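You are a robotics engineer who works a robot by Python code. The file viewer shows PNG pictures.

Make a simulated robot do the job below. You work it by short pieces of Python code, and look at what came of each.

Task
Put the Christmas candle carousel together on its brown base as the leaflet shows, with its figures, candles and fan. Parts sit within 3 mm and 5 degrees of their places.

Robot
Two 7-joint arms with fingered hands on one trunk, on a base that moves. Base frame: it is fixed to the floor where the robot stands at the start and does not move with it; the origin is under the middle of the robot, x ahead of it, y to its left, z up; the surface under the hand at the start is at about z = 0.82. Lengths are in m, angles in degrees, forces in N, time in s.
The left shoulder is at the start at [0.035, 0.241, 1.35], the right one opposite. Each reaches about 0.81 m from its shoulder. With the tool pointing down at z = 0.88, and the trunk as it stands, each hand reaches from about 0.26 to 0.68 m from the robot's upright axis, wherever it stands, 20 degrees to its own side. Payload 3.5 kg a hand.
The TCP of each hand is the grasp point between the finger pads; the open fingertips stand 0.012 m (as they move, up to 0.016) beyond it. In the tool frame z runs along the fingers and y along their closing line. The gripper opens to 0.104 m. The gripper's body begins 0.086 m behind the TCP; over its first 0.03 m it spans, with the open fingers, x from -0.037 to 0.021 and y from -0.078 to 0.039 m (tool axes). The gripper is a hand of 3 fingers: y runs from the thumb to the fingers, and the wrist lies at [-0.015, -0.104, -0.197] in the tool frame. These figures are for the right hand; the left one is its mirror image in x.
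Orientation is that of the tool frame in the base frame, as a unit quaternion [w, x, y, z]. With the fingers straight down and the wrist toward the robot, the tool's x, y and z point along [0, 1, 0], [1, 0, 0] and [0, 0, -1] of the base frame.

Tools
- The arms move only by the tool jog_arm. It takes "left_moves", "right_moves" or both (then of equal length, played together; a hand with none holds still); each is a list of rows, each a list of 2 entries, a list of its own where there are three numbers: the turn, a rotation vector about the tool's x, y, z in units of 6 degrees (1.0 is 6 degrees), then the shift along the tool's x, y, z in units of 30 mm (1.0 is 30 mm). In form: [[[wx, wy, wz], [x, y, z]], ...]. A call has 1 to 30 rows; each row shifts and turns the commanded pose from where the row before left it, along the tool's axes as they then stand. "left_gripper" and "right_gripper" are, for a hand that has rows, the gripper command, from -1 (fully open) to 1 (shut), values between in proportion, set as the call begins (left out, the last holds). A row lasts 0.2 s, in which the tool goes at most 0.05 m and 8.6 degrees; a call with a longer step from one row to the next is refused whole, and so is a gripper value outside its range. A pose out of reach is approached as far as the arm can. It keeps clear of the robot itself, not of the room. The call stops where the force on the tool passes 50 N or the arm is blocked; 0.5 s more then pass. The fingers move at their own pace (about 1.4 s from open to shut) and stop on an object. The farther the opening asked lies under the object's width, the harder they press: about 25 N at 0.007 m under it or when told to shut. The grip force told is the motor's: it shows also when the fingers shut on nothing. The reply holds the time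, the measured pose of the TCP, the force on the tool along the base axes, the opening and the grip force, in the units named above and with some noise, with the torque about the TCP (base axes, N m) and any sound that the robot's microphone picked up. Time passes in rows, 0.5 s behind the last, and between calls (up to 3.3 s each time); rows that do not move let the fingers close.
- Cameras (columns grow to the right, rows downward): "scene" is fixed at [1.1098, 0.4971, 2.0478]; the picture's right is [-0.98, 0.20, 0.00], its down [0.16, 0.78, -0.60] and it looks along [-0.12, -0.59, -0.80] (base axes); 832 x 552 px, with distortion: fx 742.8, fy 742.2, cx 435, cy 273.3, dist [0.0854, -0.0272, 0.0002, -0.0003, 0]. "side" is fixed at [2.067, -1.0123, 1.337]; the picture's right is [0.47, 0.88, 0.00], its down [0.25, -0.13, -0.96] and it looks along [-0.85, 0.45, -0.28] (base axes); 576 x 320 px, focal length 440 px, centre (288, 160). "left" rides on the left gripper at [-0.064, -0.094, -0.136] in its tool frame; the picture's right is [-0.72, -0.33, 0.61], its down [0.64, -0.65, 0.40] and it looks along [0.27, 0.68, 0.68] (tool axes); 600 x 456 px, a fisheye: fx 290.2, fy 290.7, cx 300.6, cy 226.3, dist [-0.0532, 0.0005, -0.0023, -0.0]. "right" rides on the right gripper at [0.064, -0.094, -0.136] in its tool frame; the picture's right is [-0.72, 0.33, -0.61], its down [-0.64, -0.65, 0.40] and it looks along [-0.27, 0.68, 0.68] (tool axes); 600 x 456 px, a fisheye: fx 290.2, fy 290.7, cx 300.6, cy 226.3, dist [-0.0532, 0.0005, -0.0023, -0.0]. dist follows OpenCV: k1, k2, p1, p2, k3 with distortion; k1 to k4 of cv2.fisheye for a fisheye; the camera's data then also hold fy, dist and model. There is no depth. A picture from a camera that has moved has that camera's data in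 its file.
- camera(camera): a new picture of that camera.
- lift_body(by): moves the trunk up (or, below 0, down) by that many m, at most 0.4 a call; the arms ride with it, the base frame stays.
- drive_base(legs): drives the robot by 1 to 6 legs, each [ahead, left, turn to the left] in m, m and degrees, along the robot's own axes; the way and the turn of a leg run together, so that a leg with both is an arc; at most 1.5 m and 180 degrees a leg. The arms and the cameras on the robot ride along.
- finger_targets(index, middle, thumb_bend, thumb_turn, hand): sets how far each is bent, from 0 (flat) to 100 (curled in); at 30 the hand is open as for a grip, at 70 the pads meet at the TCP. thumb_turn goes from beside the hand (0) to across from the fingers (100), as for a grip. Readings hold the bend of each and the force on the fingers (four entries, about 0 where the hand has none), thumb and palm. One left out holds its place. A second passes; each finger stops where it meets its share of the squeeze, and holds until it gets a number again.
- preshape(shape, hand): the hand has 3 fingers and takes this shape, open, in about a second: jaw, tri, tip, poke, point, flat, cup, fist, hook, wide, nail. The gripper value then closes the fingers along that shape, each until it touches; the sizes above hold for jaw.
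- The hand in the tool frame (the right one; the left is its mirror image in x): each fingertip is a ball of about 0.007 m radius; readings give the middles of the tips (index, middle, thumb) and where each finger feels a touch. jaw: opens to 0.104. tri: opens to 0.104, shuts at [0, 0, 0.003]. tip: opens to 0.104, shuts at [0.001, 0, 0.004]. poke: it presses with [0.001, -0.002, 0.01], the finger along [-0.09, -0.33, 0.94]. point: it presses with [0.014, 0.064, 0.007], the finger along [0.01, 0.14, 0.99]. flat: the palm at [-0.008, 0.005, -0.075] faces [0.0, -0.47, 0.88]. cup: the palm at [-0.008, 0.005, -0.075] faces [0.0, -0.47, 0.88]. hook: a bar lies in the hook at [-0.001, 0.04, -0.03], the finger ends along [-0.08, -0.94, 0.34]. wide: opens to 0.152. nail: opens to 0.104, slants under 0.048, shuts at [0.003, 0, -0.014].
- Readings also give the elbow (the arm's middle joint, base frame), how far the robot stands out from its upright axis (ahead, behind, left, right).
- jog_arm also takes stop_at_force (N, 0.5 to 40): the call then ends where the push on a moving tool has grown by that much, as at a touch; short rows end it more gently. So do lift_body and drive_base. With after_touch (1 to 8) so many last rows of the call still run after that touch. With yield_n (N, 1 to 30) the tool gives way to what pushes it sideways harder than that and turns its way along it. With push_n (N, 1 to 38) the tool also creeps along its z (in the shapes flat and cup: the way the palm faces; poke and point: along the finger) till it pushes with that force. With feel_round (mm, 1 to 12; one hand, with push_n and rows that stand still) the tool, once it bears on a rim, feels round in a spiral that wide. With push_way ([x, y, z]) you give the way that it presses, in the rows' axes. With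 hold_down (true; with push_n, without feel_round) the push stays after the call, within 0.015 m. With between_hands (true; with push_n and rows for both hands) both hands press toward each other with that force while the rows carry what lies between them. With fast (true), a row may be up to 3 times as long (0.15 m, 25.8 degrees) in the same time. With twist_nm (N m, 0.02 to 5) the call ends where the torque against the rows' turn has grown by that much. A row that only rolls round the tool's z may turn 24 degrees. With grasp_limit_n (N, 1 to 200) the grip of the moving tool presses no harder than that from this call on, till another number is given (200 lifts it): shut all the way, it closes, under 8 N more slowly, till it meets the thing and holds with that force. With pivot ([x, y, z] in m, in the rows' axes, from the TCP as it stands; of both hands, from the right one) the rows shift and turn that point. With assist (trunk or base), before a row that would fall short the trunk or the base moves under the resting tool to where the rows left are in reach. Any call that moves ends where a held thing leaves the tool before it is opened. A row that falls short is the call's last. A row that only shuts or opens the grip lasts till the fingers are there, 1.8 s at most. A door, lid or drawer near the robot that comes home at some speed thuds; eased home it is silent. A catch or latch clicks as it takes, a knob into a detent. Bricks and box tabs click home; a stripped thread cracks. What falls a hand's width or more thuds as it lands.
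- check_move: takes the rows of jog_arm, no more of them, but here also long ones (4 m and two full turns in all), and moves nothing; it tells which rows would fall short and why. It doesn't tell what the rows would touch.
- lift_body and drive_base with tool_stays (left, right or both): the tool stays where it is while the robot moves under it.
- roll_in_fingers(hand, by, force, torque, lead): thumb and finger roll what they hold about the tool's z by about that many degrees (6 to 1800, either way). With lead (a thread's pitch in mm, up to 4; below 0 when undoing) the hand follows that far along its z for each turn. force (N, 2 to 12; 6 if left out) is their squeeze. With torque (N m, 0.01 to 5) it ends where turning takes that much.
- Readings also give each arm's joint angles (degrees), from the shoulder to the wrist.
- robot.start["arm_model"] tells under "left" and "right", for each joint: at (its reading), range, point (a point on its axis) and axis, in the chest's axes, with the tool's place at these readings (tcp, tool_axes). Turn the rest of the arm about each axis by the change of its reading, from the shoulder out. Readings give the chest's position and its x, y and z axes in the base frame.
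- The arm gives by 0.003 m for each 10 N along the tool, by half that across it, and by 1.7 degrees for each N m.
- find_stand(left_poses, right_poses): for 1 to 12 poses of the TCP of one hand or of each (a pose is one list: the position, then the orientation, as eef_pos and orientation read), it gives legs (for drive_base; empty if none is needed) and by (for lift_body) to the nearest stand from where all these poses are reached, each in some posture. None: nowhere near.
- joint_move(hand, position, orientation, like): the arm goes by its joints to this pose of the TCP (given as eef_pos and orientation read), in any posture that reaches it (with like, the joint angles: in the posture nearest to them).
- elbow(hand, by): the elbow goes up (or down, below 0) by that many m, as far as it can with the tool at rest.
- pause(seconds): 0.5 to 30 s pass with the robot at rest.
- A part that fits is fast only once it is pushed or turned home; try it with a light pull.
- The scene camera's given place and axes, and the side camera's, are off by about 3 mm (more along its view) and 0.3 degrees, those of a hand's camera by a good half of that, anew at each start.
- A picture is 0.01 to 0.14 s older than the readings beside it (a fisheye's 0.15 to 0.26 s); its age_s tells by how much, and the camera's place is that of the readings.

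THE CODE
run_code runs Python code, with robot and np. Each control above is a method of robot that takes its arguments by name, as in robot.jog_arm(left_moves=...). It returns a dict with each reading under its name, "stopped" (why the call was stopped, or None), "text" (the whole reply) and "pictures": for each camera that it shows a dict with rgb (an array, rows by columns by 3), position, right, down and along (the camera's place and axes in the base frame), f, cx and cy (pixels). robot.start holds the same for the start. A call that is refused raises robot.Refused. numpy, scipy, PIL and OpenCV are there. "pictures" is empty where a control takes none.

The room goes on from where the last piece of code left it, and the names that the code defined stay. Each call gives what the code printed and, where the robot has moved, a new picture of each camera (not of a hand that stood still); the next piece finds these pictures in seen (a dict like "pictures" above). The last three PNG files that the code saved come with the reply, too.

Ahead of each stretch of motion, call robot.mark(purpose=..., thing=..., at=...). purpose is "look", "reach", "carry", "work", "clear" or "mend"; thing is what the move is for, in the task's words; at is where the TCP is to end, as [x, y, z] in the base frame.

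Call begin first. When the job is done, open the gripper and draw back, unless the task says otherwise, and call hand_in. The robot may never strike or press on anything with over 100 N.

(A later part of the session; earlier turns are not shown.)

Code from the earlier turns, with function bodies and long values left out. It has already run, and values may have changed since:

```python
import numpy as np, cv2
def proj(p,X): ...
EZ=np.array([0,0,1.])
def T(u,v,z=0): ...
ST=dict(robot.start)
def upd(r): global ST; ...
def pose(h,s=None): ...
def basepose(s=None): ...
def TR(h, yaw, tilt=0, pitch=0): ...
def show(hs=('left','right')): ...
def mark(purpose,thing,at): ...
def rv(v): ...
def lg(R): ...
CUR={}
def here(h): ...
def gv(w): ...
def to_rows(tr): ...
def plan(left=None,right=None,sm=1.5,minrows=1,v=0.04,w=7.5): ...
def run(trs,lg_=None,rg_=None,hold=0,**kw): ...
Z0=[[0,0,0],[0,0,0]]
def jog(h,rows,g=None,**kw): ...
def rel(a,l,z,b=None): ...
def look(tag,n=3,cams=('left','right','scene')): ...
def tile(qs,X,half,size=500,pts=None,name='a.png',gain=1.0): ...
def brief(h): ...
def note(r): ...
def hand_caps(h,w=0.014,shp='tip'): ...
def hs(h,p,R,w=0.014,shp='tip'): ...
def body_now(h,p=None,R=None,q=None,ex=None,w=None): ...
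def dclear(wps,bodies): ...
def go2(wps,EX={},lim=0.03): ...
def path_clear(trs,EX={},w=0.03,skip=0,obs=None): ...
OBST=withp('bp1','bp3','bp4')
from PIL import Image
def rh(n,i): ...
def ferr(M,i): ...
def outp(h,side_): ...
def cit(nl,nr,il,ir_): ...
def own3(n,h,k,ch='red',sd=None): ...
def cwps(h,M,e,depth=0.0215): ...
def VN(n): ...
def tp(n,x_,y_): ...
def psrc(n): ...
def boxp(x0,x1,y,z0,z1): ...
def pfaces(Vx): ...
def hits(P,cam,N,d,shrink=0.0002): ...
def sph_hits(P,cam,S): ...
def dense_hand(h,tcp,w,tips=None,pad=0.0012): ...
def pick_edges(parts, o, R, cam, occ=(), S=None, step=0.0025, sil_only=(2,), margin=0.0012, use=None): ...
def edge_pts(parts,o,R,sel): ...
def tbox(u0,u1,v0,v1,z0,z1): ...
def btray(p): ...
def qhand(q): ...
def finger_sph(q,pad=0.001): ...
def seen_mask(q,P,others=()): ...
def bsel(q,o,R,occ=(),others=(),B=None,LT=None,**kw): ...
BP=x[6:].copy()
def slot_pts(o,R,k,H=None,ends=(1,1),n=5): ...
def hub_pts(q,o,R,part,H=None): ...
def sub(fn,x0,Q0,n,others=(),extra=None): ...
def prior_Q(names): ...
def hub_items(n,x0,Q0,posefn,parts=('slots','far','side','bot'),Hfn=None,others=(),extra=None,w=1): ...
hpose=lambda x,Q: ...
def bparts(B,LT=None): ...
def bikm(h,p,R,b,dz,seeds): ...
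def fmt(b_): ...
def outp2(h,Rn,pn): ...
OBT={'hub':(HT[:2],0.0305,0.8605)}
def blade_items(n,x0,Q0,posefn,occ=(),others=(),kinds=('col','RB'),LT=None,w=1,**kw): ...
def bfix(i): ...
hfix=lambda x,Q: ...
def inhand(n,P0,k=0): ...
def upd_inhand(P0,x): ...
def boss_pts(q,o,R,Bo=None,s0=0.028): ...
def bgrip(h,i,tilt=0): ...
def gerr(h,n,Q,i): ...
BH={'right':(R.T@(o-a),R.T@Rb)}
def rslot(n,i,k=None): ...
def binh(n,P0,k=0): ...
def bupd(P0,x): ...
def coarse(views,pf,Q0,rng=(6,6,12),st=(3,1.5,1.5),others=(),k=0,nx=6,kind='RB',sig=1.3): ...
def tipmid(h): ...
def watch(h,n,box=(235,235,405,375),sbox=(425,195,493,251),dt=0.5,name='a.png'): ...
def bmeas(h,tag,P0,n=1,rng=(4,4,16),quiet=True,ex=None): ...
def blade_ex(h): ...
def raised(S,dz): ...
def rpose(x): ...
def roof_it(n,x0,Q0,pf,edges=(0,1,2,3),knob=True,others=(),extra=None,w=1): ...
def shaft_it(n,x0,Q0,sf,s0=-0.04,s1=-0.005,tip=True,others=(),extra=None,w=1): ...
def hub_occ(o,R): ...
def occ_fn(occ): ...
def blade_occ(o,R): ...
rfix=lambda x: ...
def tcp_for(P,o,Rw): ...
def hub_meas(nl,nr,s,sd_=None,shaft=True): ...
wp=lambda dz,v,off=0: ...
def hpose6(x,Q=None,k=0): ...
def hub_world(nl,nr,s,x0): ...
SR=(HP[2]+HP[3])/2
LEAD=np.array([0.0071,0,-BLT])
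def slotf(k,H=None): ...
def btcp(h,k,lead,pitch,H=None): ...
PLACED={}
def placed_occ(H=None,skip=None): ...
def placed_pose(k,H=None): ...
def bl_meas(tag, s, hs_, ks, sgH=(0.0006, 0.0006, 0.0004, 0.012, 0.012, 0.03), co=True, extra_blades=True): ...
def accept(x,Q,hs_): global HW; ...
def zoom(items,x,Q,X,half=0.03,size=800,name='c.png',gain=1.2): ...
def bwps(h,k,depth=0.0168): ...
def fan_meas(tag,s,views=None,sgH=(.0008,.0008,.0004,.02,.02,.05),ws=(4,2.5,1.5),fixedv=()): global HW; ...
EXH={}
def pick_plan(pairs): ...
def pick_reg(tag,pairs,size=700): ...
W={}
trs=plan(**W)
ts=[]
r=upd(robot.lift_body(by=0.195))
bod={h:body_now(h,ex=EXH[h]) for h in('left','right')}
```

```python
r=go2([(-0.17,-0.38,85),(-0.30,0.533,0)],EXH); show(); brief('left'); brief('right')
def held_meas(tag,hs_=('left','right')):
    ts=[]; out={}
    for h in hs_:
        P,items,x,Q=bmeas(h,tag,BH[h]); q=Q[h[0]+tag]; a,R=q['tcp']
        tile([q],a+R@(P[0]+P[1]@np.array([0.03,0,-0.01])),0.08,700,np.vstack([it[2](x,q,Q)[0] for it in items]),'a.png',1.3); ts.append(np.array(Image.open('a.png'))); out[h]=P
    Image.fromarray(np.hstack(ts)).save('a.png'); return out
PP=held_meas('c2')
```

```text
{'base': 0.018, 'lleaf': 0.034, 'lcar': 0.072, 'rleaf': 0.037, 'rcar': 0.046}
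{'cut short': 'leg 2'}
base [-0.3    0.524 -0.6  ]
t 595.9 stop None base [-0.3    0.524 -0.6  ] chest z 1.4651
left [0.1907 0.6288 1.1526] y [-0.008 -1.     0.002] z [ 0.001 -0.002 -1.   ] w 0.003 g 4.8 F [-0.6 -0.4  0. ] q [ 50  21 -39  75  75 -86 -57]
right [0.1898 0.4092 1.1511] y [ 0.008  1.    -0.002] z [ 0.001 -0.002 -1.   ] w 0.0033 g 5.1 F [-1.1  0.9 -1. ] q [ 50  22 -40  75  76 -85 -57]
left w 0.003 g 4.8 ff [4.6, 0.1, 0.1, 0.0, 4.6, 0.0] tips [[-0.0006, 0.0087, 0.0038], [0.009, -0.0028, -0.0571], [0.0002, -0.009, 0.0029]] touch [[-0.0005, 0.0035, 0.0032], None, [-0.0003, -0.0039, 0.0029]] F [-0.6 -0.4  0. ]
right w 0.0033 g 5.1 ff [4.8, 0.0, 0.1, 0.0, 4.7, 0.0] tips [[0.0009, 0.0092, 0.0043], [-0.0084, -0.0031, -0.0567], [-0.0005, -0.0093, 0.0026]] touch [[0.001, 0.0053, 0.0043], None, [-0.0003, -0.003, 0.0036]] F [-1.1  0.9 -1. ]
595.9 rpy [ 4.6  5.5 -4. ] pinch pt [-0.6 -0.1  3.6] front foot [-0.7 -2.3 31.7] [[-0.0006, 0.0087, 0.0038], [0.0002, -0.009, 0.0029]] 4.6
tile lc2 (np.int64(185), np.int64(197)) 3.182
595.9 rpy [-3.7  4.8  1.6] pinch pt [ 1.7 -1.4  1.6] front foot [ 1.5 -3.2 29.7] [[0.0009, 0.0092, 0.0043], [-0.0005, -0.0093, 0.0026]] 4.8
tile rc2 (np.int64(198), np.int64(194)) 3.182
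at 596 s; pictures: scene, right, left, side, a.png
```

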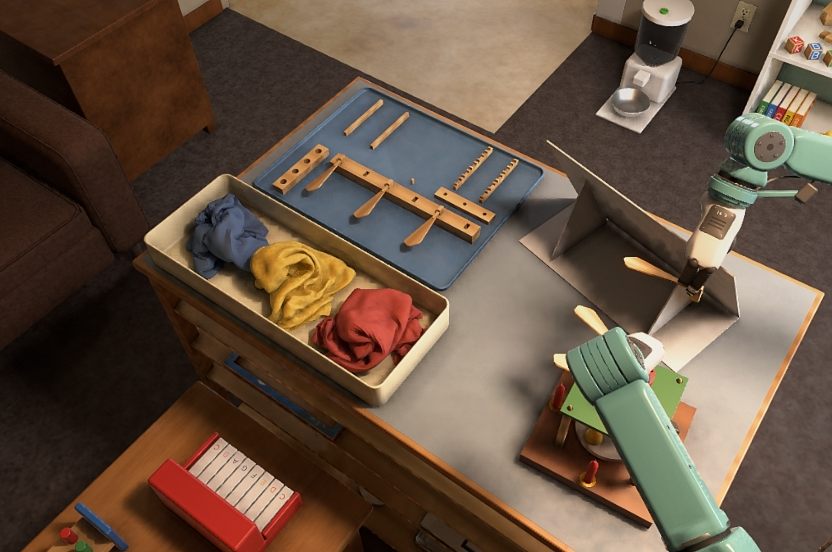

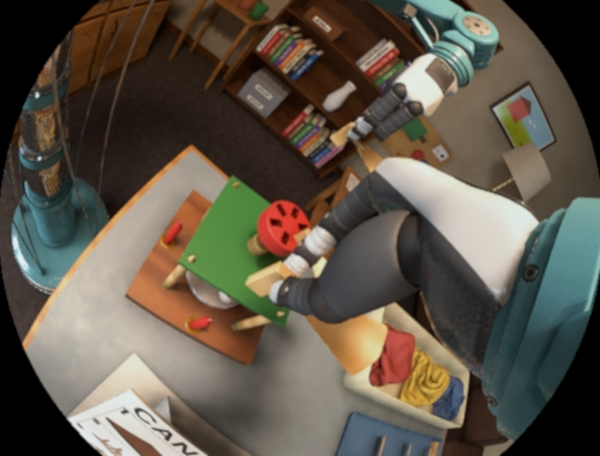

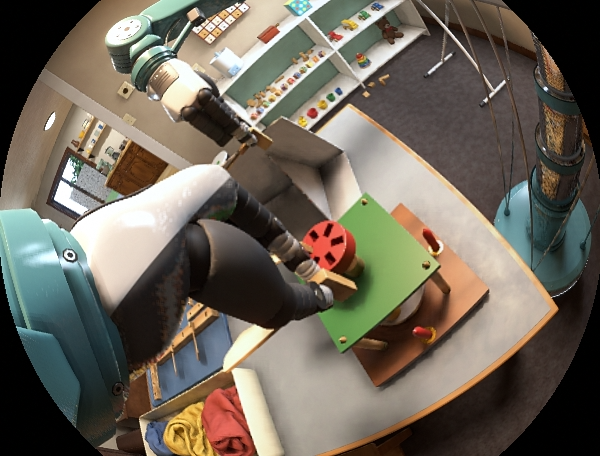

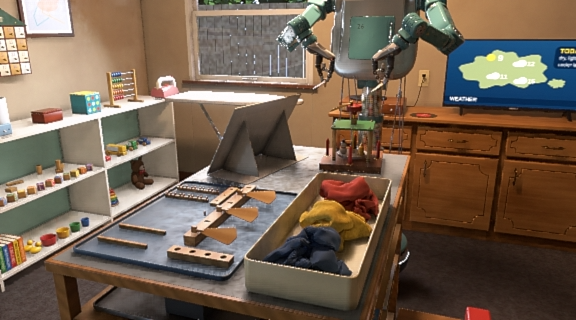

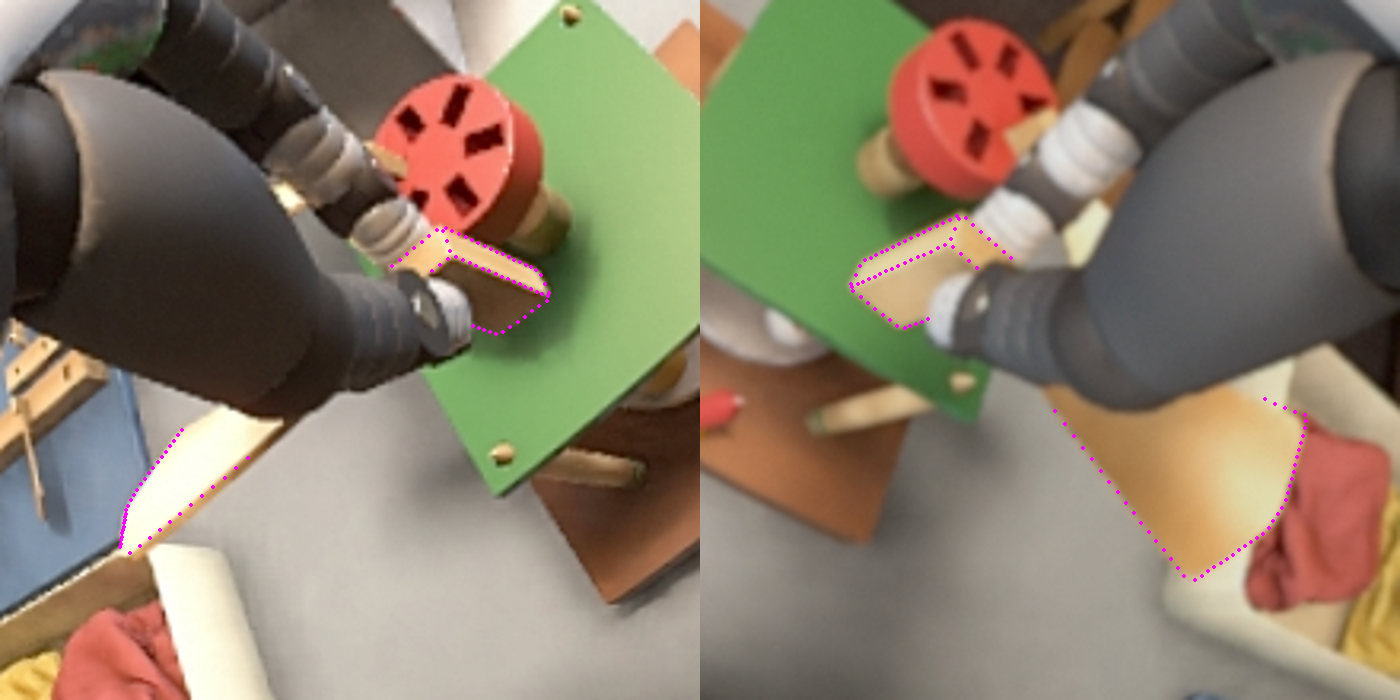

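```python
BH.update(PP)
for h in BH: EXH[h]=blade_ex(h)
qs=look('d0',2); s=qs[2]
x,Q,hi,bi,ri,ld=bl_meas('d0',s,['left','right'],[1,4],sgH=(.0008,.0008,.0004,.015,.015,.05),co=False)
zoom(hi+bi,x,Q,hpose6(x)[0],0.06)
```

```text
jfit ['69/69', '14/14', '5/5', '8/12', '7/11', '73/73', '15/16', '5/5', '16/16', '0/13', '56/60', '36/39', '41/53', '6/8', '37/54', '10/11', '41/61', '43/50', '9/11', '22/24', '24/24', '9/9', '11/11', '24/24', '24/24']
  ld0 [-1.7 -0.6 -1.3] [ 0.09 -0.04 -0.08] sd [0.4 0.4 0.4]
  rd0 [-0.4  0.2 -1.6] [0.19 0.04 0.08] sd [0.4 0.4 0.4]
  x [ 0.2045  0.532   1.057   0.0084  0.0222  0.6212  0.0003  0.0006  0.001  -0.0008 -0.0082  0.0075 -0.0001  0.0005  0.0007 -0.0018 -0.0055 -0.0045] sd [0.0002 0.0002 0.0003 0.0051 0.0066 0.0046 0.0001 0.0002 0.0003 0.0042 0.0026 0.0032 0.0001 0.0002 0.0003 0.0054 0.0023 0.0021]
hub [0.2045 0.532  1.057 ] [ 0.5  1.3 35.6]
left lead edge mm [79.65  6.91 60.33] rpy [  6.3  -0.6 -99.4] in-hand change [0.3 0.6 1. ] [-0.  -0.5  0.4]
right lead edge mm [102.46 -30.33  63.54] rpy [-6.2 -0.8 85.1] in-hand change [-0.1  0.5  0.7] [-0.1 -0.3 -0.3]
tile ld0 (np.int64(266), np.int64(191)) 7.273
tile rd0 (np.int64(237), np.int64(172)) 7.547
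at 596 s; pictures: c.png
```

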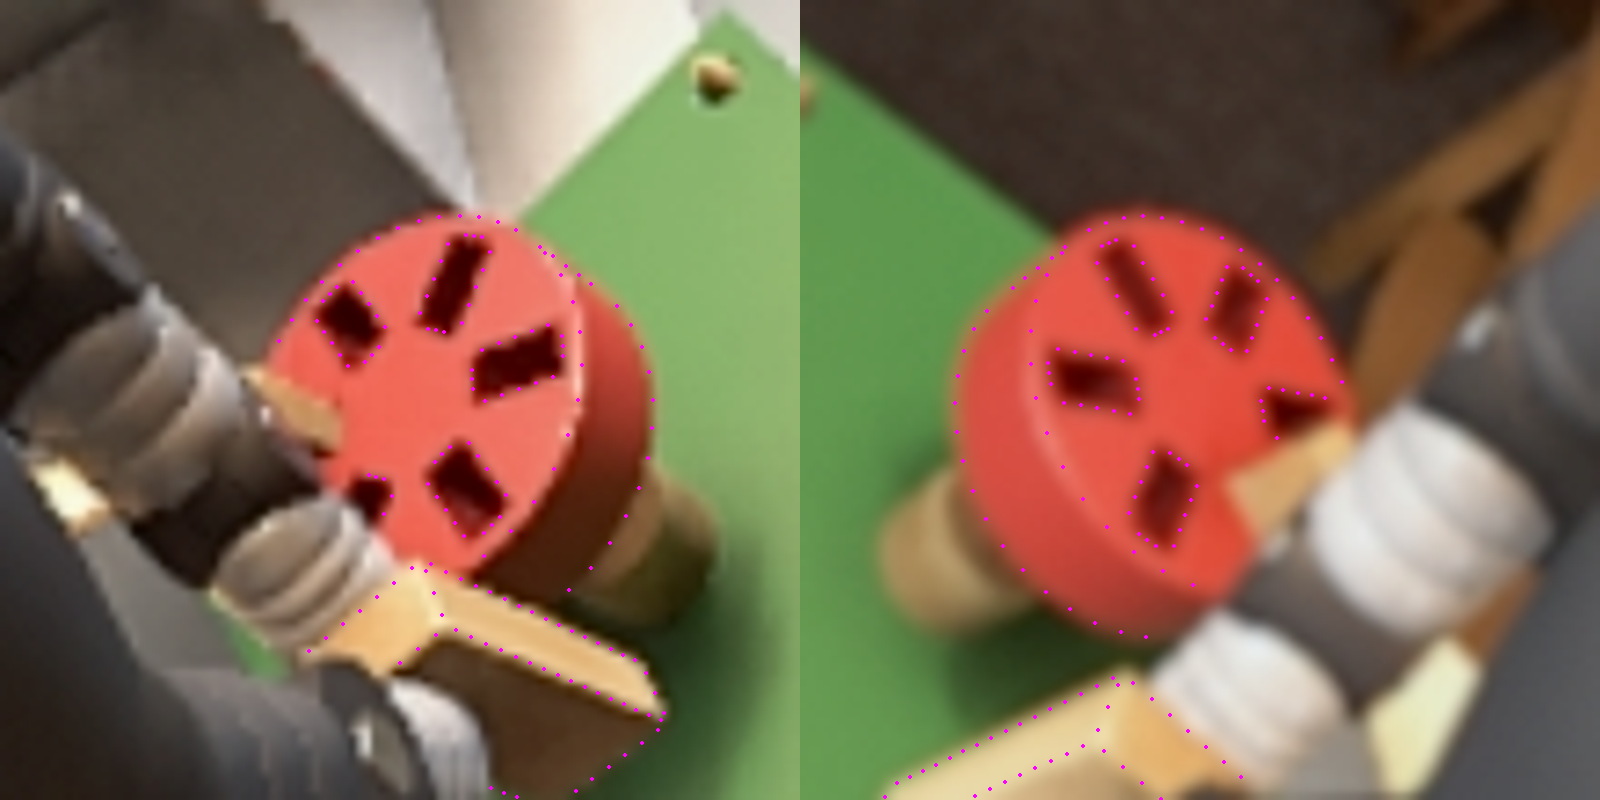

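```python
accept(x,Q,['left','right'])
from scipy.spatial import ConvexHull,cKDTree
def _surf(P,step=0.001):
    H=ConvexHull(P); out=[]
    for s_ in H.simplices:
        a,b_,c=P[s_]; n=int(max(np.linalg.norm(b_-a),np.linalg.norm(c-a),np.linalg.norm(c-b_))/step)+1
        i,j=np.meshgrid(np.arange(n+1),np.arange(n+1)); m=i+j<=n; out.append(a+np.outer(i[m]/n,b_-a)+np.outer(j[m]/n,c-a))
    X=np.vstack(out); return X[np.unique((X/step*1.2).round().astype(int),axis=0,return_index=True)[1]]
BSURF=np.vstack([_surf(np.array(p_)) for p_ in bparts(BP)]); print(BSURF.shape,BSURF.min(0).round(4),BSURF.max(0).round(4),SR)
def fan_tree(skip=()):
    X=[placed_pose(k)[0]+BSURF@placed_pose(k)[1].T for k in PLACED if k not in skip]; return cKDTree(np.vstack(X))
def fan_clear(trs,w={},held=(),skip=()):
    t=fan_tree(skip)
    for h,tr in trs.items():
        o=[]
        for p,R in tr:
            S_=hs(h,p,R,w.get(h,0.004),'tip'); d=(t.query(S_[:,:3])[0]-S_[:,3]).min(); s_='%d'%(d*1000)
            if h in held: s_+='/%d'%(1000*t.query(p+(BH[h][0]+BSURF[::3]@BH[h][1].T)@R.T)[0].min())
            o.append(s_)
        print(h,'fan',' '.join(o))
OBST.pop('vane5',None)
for h in BH: EXH[h]=blade_ex(h)
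ph,Rh=btcp('right',4,(0.006,0,0.004),9); so,Rk=slotf(4)
pv,Rv=T(0.199,0.667,1.075),TR('left',-65,-5)
trs=plan(right=[(ph+0.035*EZ+0.012*Rk[:,0],Rh),(ph+0.012*EZ+0.002*Rk[:,0],Rh,0.015),(ph,Rh,0.006)],left=[(pv,Rv)])
path_clear(trs,EXH,w=0.004); fan_clear(trs,held=('left','right')); print(len(trs['right']))
psrc('hand_caps')
```

```text
(13821, 3) [-0.0074 -0.0221 -0.0325] [0.1162 0.0221 0.0061] 0.019462188716884057
left ik 0.0000 margin 29 j6 [ 35  26 -37  84  58 -67 -39] hub:88 hub:87 hub:85 hub:84 hub:83 hub:82 hub:82 hub:81 hub:82 hub:82 hub:81 hub:80 hub:79 hub:79 hub:80 hub:80 roof:79 roof:78
right ik 0.0000 margin 26 j2 [ 31   3 -41  89   2 -75  40] hub:109 hub:107 hub:100 hub:92 hub:84 hub:77 hub:70 hub:63 hub:56 hub:50 hub:45 hub:41 hub:37 hub:29 hub:17 hub:9 hub:4 hub:2
hands 0.105
left fan 111/100 110/100 109/102 107/104 106/106 105/108 104/110 103/113 103/115 103/118 103/120 103/123 103/124 103/126 104/127 104/129 105/131 105/131
right fan 120/100 118/100 111/102 104/103 97/97 91/89 84/80 78/71 72/62 66/53 60/45 55/37 49/30 40/19 27/9 19/6 15/6 13/6
18
none hand_caps
at 596 s; pictures: none, as the robot has not moved
```

```python
trs=plan(right=[(ph+0.035*EZ+0.012*Rk[:,0],Rh),(ph+0.012*EZ+0.002*Rk[:,0],Rh,0.015),(ph,Rh,0.006)])
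path_clear(trs,EXH,w=0.004)
pe,Re=btcp('right',4,(0.007,0,-0.016),1); path_clear({'right':[(pe,Re)]},EXH,w=0.004); fan_clear({'right':[(pe,Re)]},held=('right',)); fan_clear({'right':[(pe,Re)]},w={'right':0.012})
q=Q['ld0']; print(proj(q,np.array([so,so+0.03*EZ,ph])))
print(robot.check_move(right_moves=to_rows(trs['right']))['text'][:600])
```

```text
right ik 0.0000 margin 26 j2 [ 31   3 -41  89   2 -75  40] hub:109 hub:107 hub:100 hub:92 hub:84 hub:77 hub:70 hub:63 hub:56 hub:50 hub:45 hub:41 hub:37 hub:29 hub:17 hub:9 hub:4 hub:2
hands 0.058
right ik 0.0000 margin 21 j2 [ 30  -2 -41  83  -8 -76  37] hub:-9
hands 0.054
right fan 0/6
right fan 0
[[313.7026 235.0356]
 [296.9843 224.0074]
 [289.8916 217.9456]]
every row is in reach
right fingertips at the last pose, as now bent (base frame): [[0.689, -0.03, 1.09], [0.669, -0.031, 1.149], [0.675, -0.019, 1.09]]
at 596 s; pictures: scene, side
```

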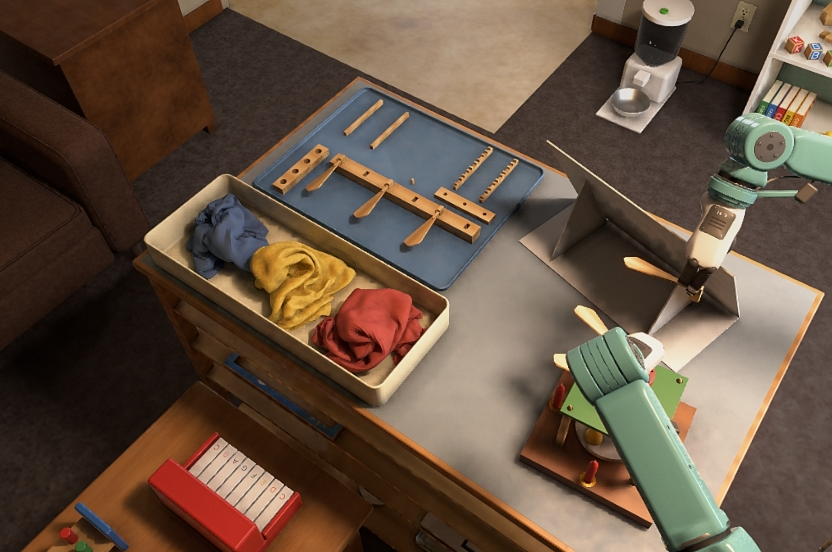

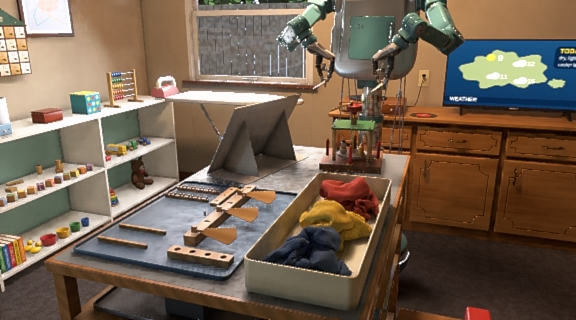

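```python
pe,Re=btcp('right',4,(0.0071,0,-0.0145),1); t=fan_tree()
for w in(0.004,0.012):
    C=hand_caps('right',w,'tip'); S_=hs('right',pe,Re,w,'tip'); d=t.query(S_[:,:3])[0]-S_[:,3]
    for j in d.argsort()[:4]: print(w,C[j].round(4),(d[j]*1000).round(1))
for tp in np.array(ST['right_fingertips'])[[0,2]]: print(tp,t.query(pe+Re@tp)[0]-0.007, Rk.T@(pe+Re@tp-so))
print(PLACED,BH['right'])
```

```text
0.004 [ 0.003   0.018  -0.007   0.0078] 1.6
0.004 [ 0.003   0.018  -0.007   0.0078] 1.6
0.004 [ 0.002   0.015  -0.0033  0.0075] 2.3
0.004 [0.001  0.012  0.0003 0.0073] 4.7
0.012 [ 0.002   0.019  -0.0033  0.0075] 0.6
0.012 [ 0.003   0.022  -0.007   0.0078] 0.9
0.012 [ 0.003   0.022  -0.007   0.0078] 0.9
0.012 [0.001  0.016  0.0003 0.0073] 2.8
[0.0009 0.0092 0.0043] 0.006525635973295771 [0.006  0.0103 0.0123]
[-0.0005 -0.0093  0.0026] 0.01758895085788107 [ 0.0069 -0.0083  0.0129]
{5: array([0.0011, 0.0001, 0.0024, 0.0105, 0.0372, 0.0023])} (array([ 0.0057, -0.0008, -0.0025]), array([[-0.9967,  0.0261, -0.0774],
       [ 0.0209,  0.9975,  0.0677],
       [ 0.079 ,  0.0659, -0.9947]]))
at 596 s; pictures: none, as the robot has not moved
```

```python
mark('carry','blade',pe)
r=run(trs,hold=2); show(); brief('right')
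qs=look('d1',2); s=qs[2]
x,Q,hi,bi,ri,ld=bl_meas('d1',s,['right'],[4],co=False)
zoom(hi+bi,x,Q,slotf(4,x[:6])[0]+0.008*EZ,0.04)
```

```text
right miss mm [ 0.9 -2.5  1.8] deg [-0.1 -0.2 -0.1]
t 599.8 stop None base [-0.3    0.524 -0.6  ] chest z 1.4656
left [0.1905 0.6284 1.1528] y [-0.008 -1.     0.002] z [ 0.001 -0.002 -1.   ] w 0.003 g 5.1 F [-0.2 -0.1 -0.7] q [ 50  21 -39  75  75 -86 -57]
right [0.2098 0.5004 1.0928] y [0.997 0.065 0.045] z [ 0.039  0.09  -0.995] w 0.0033 g 4.7 F [-0.7 -1.1  0.5] q [ 34   7 -46  89   5 -75  45]
right w 0.0033 g 4.7 ff [4.6, 0.1, 0.0, 0.0, 4.7, 0.0] tips [[0.0009, 0.0092, 0.0043], [-0.0084, -0.0031, -0.0567], [-0.0005, -0.0093, 0.0026]] touch [[0.0014, 0.0049, 0.0038], None, [0.0006, -0.0032, 0.0031]] F [-0.   0.2  0.1]
jfit ['62/62', '10/11', '5/5', '9/17', '8/13', '72/73', '17/17', '10/10', '18/18', '9/16', '35/38', '0/4', '56/61', '44/50', '10/10', '23/24', '23/24', '9/9', '8/9', '24/24', '24/24', '14/20']
  ld1 [-1.   0.8 -0.5] [ 0.17 -0.    0.03] sd [0.4 0.4 0.5]
  rd1 [-0.   1.5 -0.8] [ 0.04 -0.18  0.03] sd [0.2 0.2 0.3]
  x [ 0.2043  0.5322  1.0583 -0.0004  0.0303  0.6213 -0.0003  0.0003  0.0003 -0.003   0.015  -0.0041] sd [0.0002 0.0002 0.0003 0.005  0.0049 0.0035 0.0001 0.0002 0.0003 0.0055 0.0021 0.0019]
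hub [0.2043 0.5322 1.0583] [-0.   1.7 35.6]
right lead edge mm [7.14 1.3  3.74] rpy [ 0.4 10.1 -0.2] in-hand change [-0.3  0.3  0.3] [-0.2  0.9 -0.2]
tile ld1 (np.int64(273), np.int64(195)) 11.111
tile rd1 (np.int64(196), np.int64(227)) 6.78
at 600 s; pictures: scene, right, side, c.png
```

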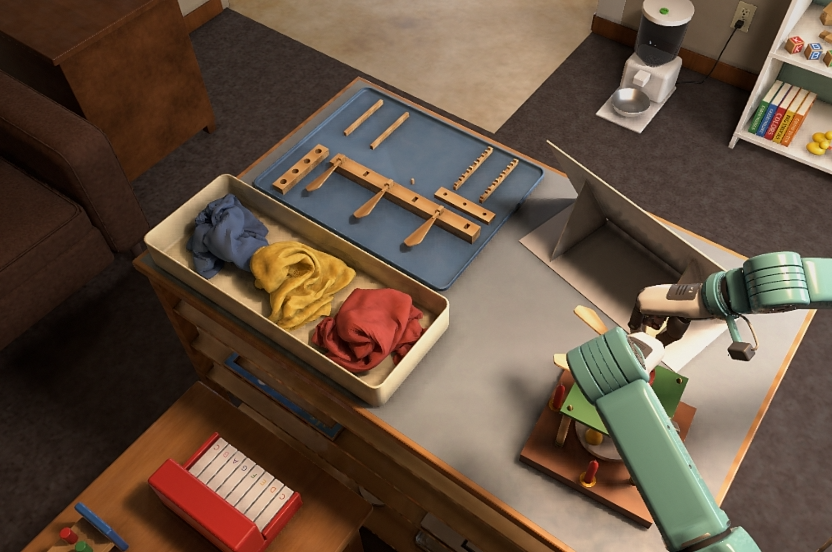

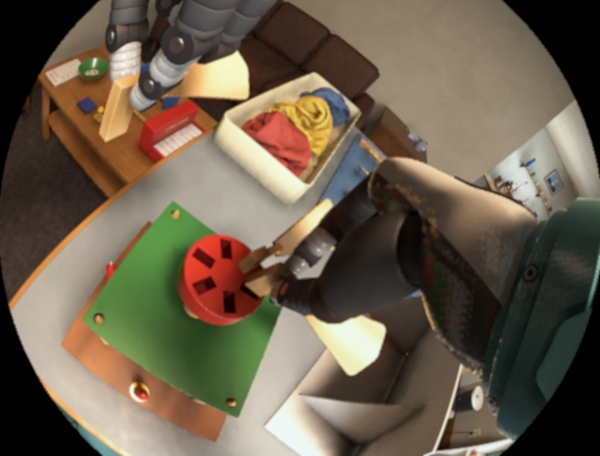

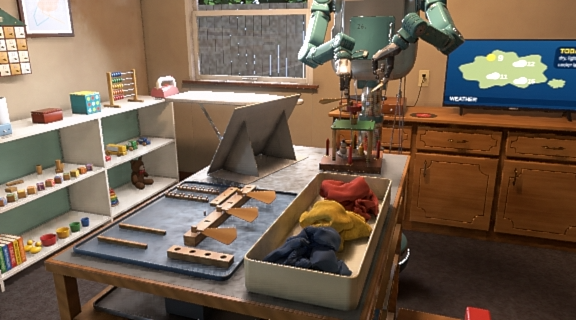

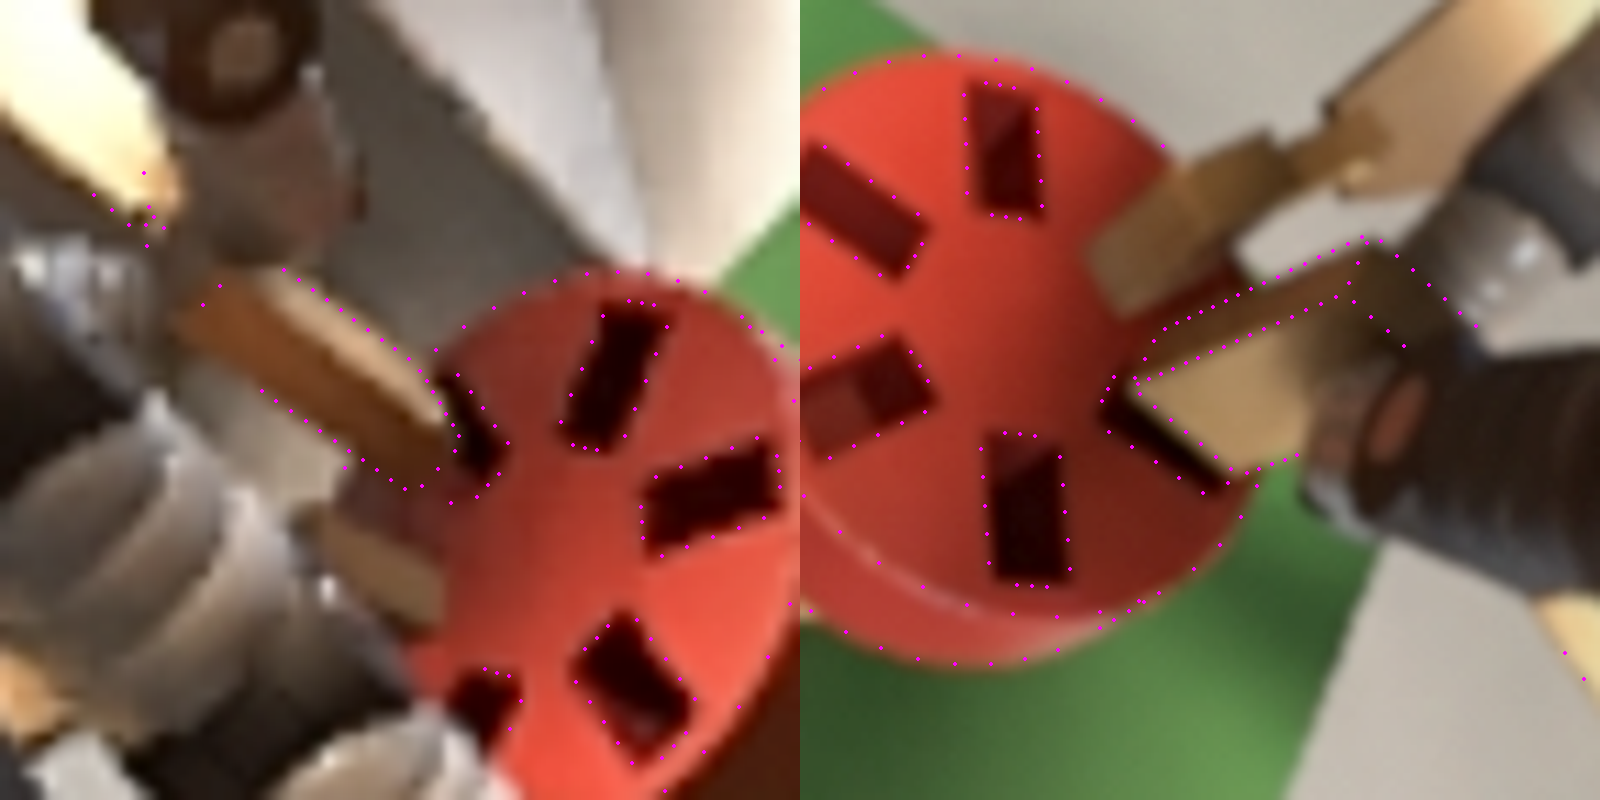

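```python
accept(x,Q,['right'])
def bwps(h,k,depth=0.0165):
    W=[((0.0063,0,0.0014),9,0.0013),((0.0064,0,-0.0014),8,0.0008),((0.0071,0,-0.0036),6,0.0008),((0.0071,0,-0.008),3,0.0018),((0.0069,0,-depth),2,0.0022)]
    return [(*btcp(h,k,ld_,pt),v) for ld_,pt,v in W]
trs=plan(right=bwps('right',4),sm=0.7); print(len(trs['right']))
r=run(trs,hold=2,stop_at_force=1.5); show(['right']); brief('right')
def where(h,k):
    a,R=pose(h); o=a+R@BH[h][0]; Rb=R@BH[h][1]; so,Rk=slotf(k); print('by reading: lead',(Rk.T@(o+Rb@LEAD-so)*1000).round(1))
where('right',4)
qs=look('d2',2); s=qs[2]; tile(qs,slotf(4)[0]+0.008*EZ,0.04,600,None,'a.png',1.3)
```

```text
17
right miss mm [-1.3 -0.3  1.8] deg [0.6 0.1 0.1]
STOPPED stopped in row 18 (right hand): the force on the tool changed by as much as was asked; the
t 604.0 stop stopped in row 18 (right hand): the force on the tool changed by as much as was asked; the commanded pose now lies on the row's line, as far along as the tool got base [-0.3    0.524 -0.6  ] chest z 1.4656
right [0.2065 0.5062 1.0744] y [0.996 0.081 0.039] z [ 0.042 -0.042 -0.998] w 0.0036 g 5.3 F [-0.2  0.1  1.9] q [ 35   3 -50  84  -1 -77  45]
right w 0.0036 g 5.3 ff [4.8, 0.0, 0.1, 0.0, 4.9, 0.1] tips [[0.0009, 0.0092, 0.0043], [-0.0084, -0.0031, -0.0567], [-0.0005, -0.0093, 0.0026]] touch [[0.0011, 0.0054, 0.0036], None, [-0.0001, -0.0035, 0.0033]] F [ 0.1 -0.2  1.4]
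by reading: lead [  6.7  -1.4 -14.7]
tile ld2 (np.int64(275), np.int64(195)) 8.333
tile rd2 (np.int64(213), np.int64(214)) 4.839
tile sd2 (np.int64(612), np.int64(329)) 10.714
at 604 s; pictures: scene, right, side, a.png
```

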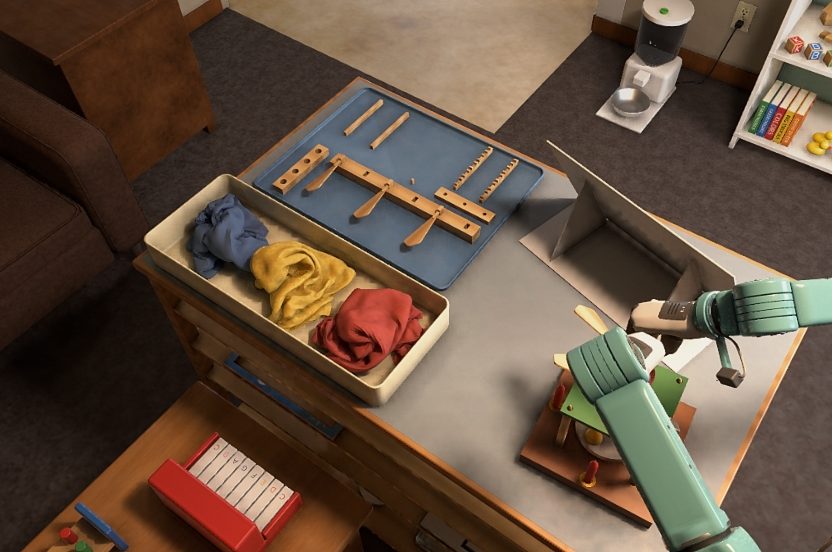

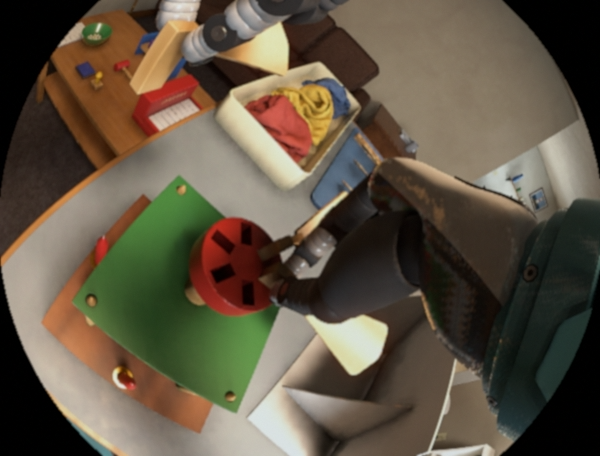

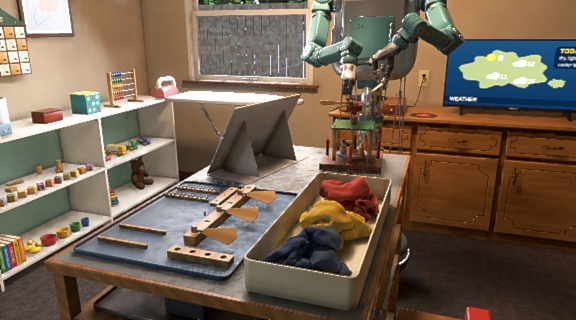

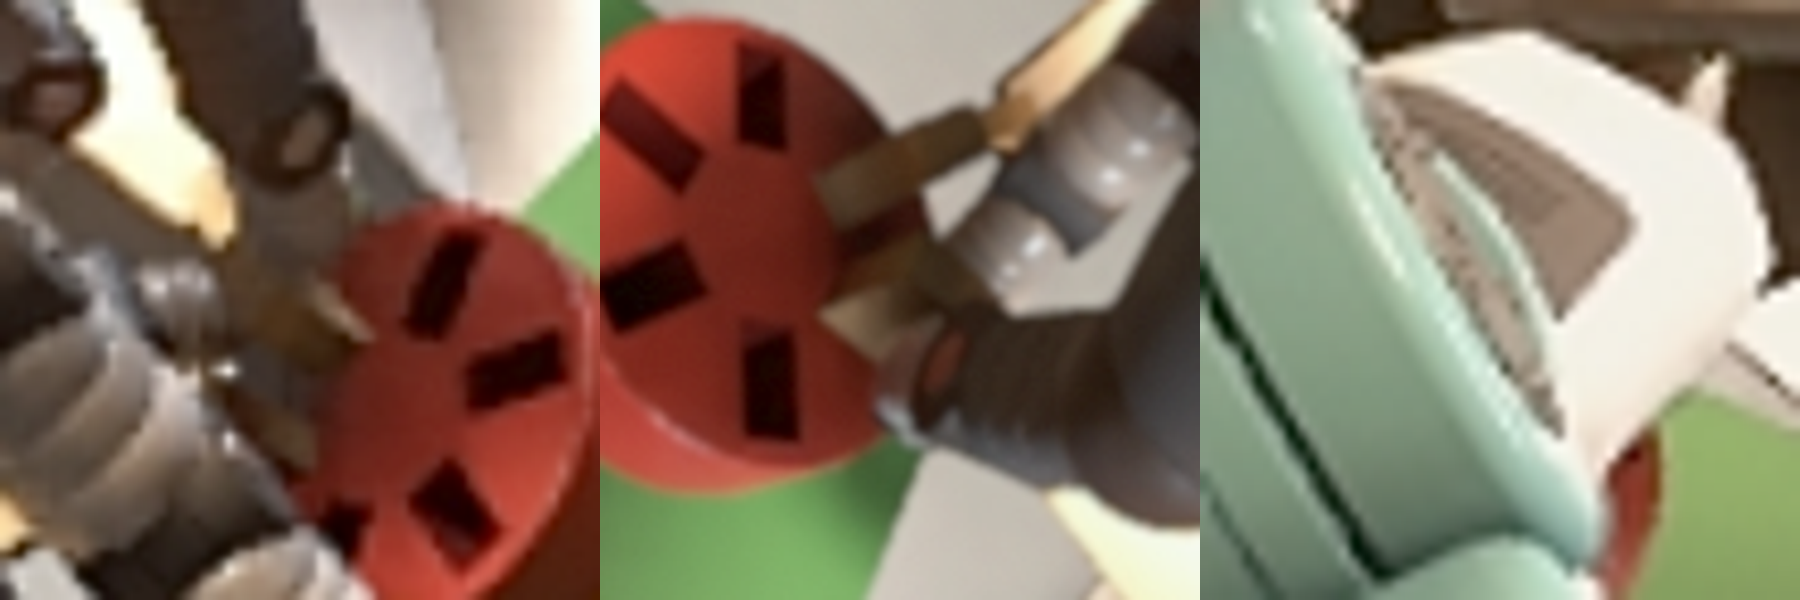

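```python
mark('clear','blade',T(0.17,0.41,1.13))
r=jog('right',[Z0,Z0],gv(0.010)); brief('right')
PLACED[4]=np.array([0,0,0.0018,0,0.02,0]); EXH.pop('right')
qs=look('d3',2); s=qs[2]
x,Q,hi,bi=fan_meas('d3',s,fixedv=[s]); zoom(hi+bi,x,Q,hpose6(x)[0]+0.005*EZ,0.07)
```

```text
right w 0.0087 g 0.1 ff [0.0, 0.0, 0.0, 0.0, 0.0, 0.0] tips [[0.0012, 0.0125, 0.0044], [-0.0076, -0.0064, -0.0502], [0.0, -0.0123, 0.0029]] touch None F [ 0.2 -0.1  0.3]
hub [0.204  0.5315 1.0582] [ 1.5  2.1 35.1]
 slot 5 xyz mm [0.9 0.5 1.7] rpy [1.  1.2 0.2]
 slot 4 xyz mm [0.9 0.2 1.8] rpy [0.5 1.9 0.3]
tile ld3 (np.int64(255), np.int64(179)) 6.25
tile rd3 (np.int64(141), np.int64(150)) 3.636
at 606 s; pictures: scene, right, side, c.png
```

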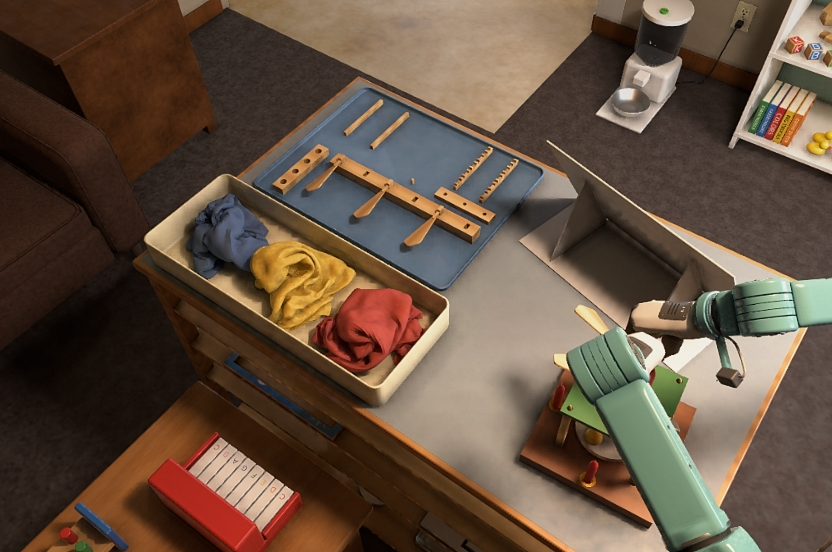

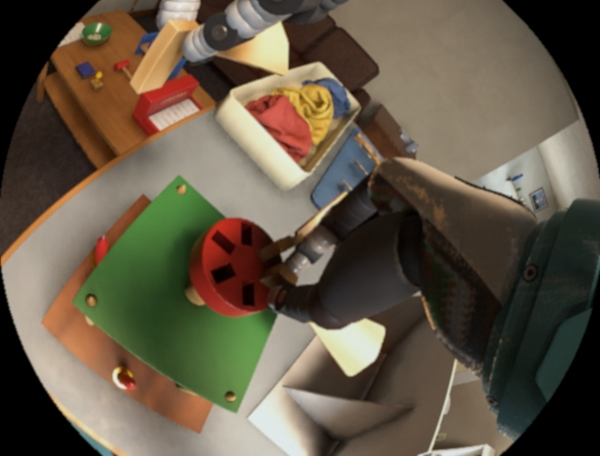

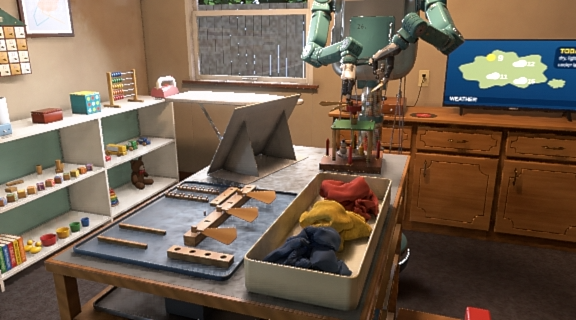

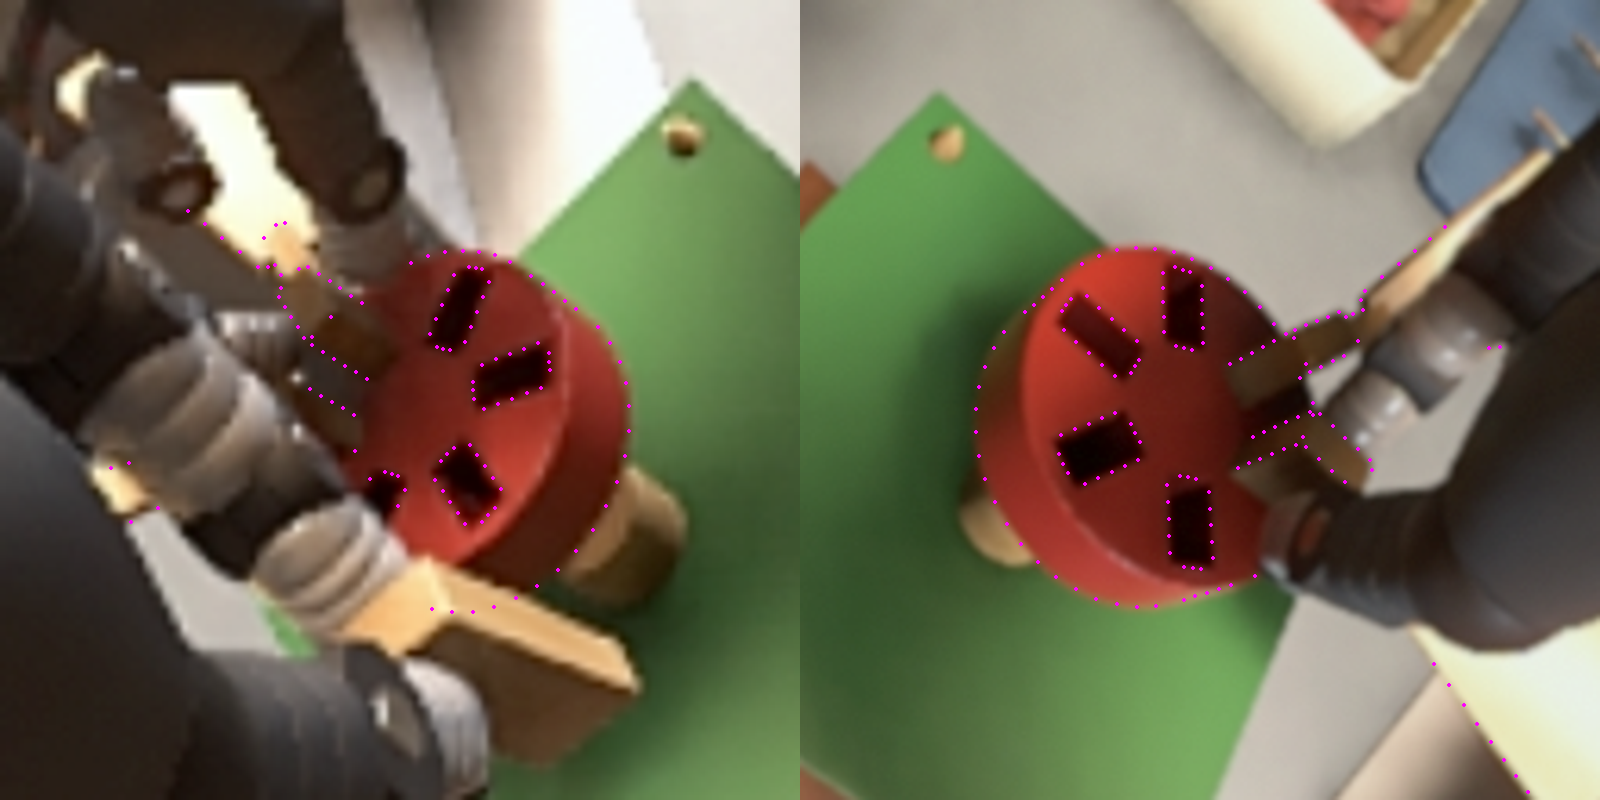

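```python
b=basepose(); pr,Rr=here('right'); so,Rk=slotf(4); cr=rel(0.48,-0.115,1.15); RCr=TR('right',b[2]+85,0)
ph,Rh=btcp('left',1,(0.006,0,0.004),9); s1,R1=slotf(1); pl,Rl=here('left')
def slerp(R0,R1,t): return R0@rv(t*lg(R0.T@R1))
Wr=[(pr+0.026*EZ+0.004*Rk[:,0],Rr,0.009),(pr+0.055*EZ+0.02*Rk[:,0],slerp(Rr,RCr,0.1),0.025),(cr,RCr),(cr,RCr+0*RCr,1)]
trs=plan(left=[(pl+0.002*EZ,slerp(Rl,Rh,0.3),0.0005),(ph+0.035*EZ+0.012*R1[:,0],Rh),(ph+0.012*EZ+0.002*R1[:,0],Rh,0.015),(ph,Rh,0.006)])
N=len(trs['left']); tr_=plan(right=Wr[:3])['right']; print(N,len(tr_)); trs['right']=tr_+[tr_[-1]]*(N-len(tr_))
path_clear(trs,EXH,w=0.009); fan_clear(trs,w={'right':0.009},held=('left',))
```

```text
20 17
left ik 0.0000 margin 24 j2 [ 30   1 -42  90  -9 -85  51] hub:90 hub:90 hub:90 hub:89 hub:89 hub:87 hub:81 hub:75 hub:68 hub:63 hub:57 hub:52 hub:47 hub:43 hub:40 hub:31 hub:19 hub:11 hub:6 hub:4
right ik 0.0000 margin 26 j2 [ 48  26 -41  81  76 -82 -50] hub:4 hub:7 hub:15 hub:23 hub:36 hub:54 hub:63 hub:67 hub:71 hub:76 hub:82 hub:88 hub:94 hub:101 hub:108 leaf:112 leaf:110 leaf:110 leaf:110 leaf:110
hands 0.045
left fan 113/102 113/105 113/110 113/111 113/111 112/108 107/101 101/92 95/84 89/76 84/69 78/61 73/54 67/46 61/39 51/30 39/20 32/18 29/17 28/16
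right fan 0 0 1 8 20 38 48 50 52 55 59 62 67 71 76 81 82 82 82 82
at 606 s; pictures: none, as the robot has not moved
```

```python
mark('carry','blade',btcp('left',1,(0.007,0,-0.0145),2)[0])
r=run(trs,hold=2); show(); brief('left')
qs=look('e1',2); s=qs[2]
x,Q,hi,bi,ri,ld=bl_meas('e1',s,['left'],[1],sgH=(.0008,.0008,.0004,.015,.015,.05),co=False)
zoom(hi+bi,x,Q,slotf(1,x[:6])[0]+0.008*EZ,0.04)
```

```text
left miss mm [ 1.7 -0.7  1.3] deg [-0.   0.1 -0.1]
right miss mm [-0.6 -1.9 -0. ] deg [ 0.4 -0.1  0.1]
t 609.9 stop None base [-0.3    0.524 -0.6  ] chest z 1.4653
left [0.2037 0.5574 1.0969] y [0.987 0.155 0.038] z [ 0.044 -0.034 -0.998] w 0.003 g 4.8 F [-1.2  0.5 -0.1] q [ 35   5 -49  90  -3 -86  58]
right [0.1782 0.4022 1.15  ] y [0.096 0.995 0.007] z [ 0.002  0.007 -1.   ] w 0.0087 g 0.1 F [-0.1 -0.3  0.8] q [ 48  27 -42  82  77 -81 -50]
left w 0.003 g 4.8 ff [4.7, 0.1, 0.0, 0.1, 4.6, 0.0] tips [[-0.0006, 0.0087, 0.0038], [0.009, -0.0028, -0.0571], [0.0002, -0.009, 0.0029]] touch [[-0.0013, 0.0039, 0.0039], None, [0.0005, -0.0044, 0.0038]] F [ 0.2 -0.2 -0.1]
jfit ['52/55', '12/12', '9/9', '18/18', '13/16', '48/50', '11/11', '5/5', '14/14', '1/11', '44/60', '41/42', '52/62', '3/6', '10/11', '19/19', '24/24', '17/17', '11/12', '24/24', '14/14']
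  le1 [ 0.1  0.4 -2.1] [-0.04  0.25  0.09] sd [0.3 0.2 0.3]
  re1 [-0.4  1.2 -0.4] [ 0.2  -0.03 -0.13] sd [0.5 0.4 0.6]
  x [ 0.2035  0.5301  1.0588  0.0319  0.0191  0.6138 -0.0003 -0.0016 -0.0017 -0.0258  0.0186  0.0117] sd [0.0002 0.0002 0.0003 0.0057 0.0051 0.0038 0.0001 0.0002 0.0003 0.0038 0.0028 0.0032]
hub [0.2035 0.5301 1.0588] [ 1.8  1.1 35.2]
left lead edge mm [ 5.35 -1.07  3.39] rpy [-0.3 10.1  0.6] in-hand change [-0.3 -1.6 -1.7] [-1.5  1.1  0.7]
tile le1 (np.int64(286), np.int64(235)) 6.897
tile re1 (np.int64(265), np.int64(170)) 11.765
at 610 s; pictures: scene, right, left, side, c.png
```

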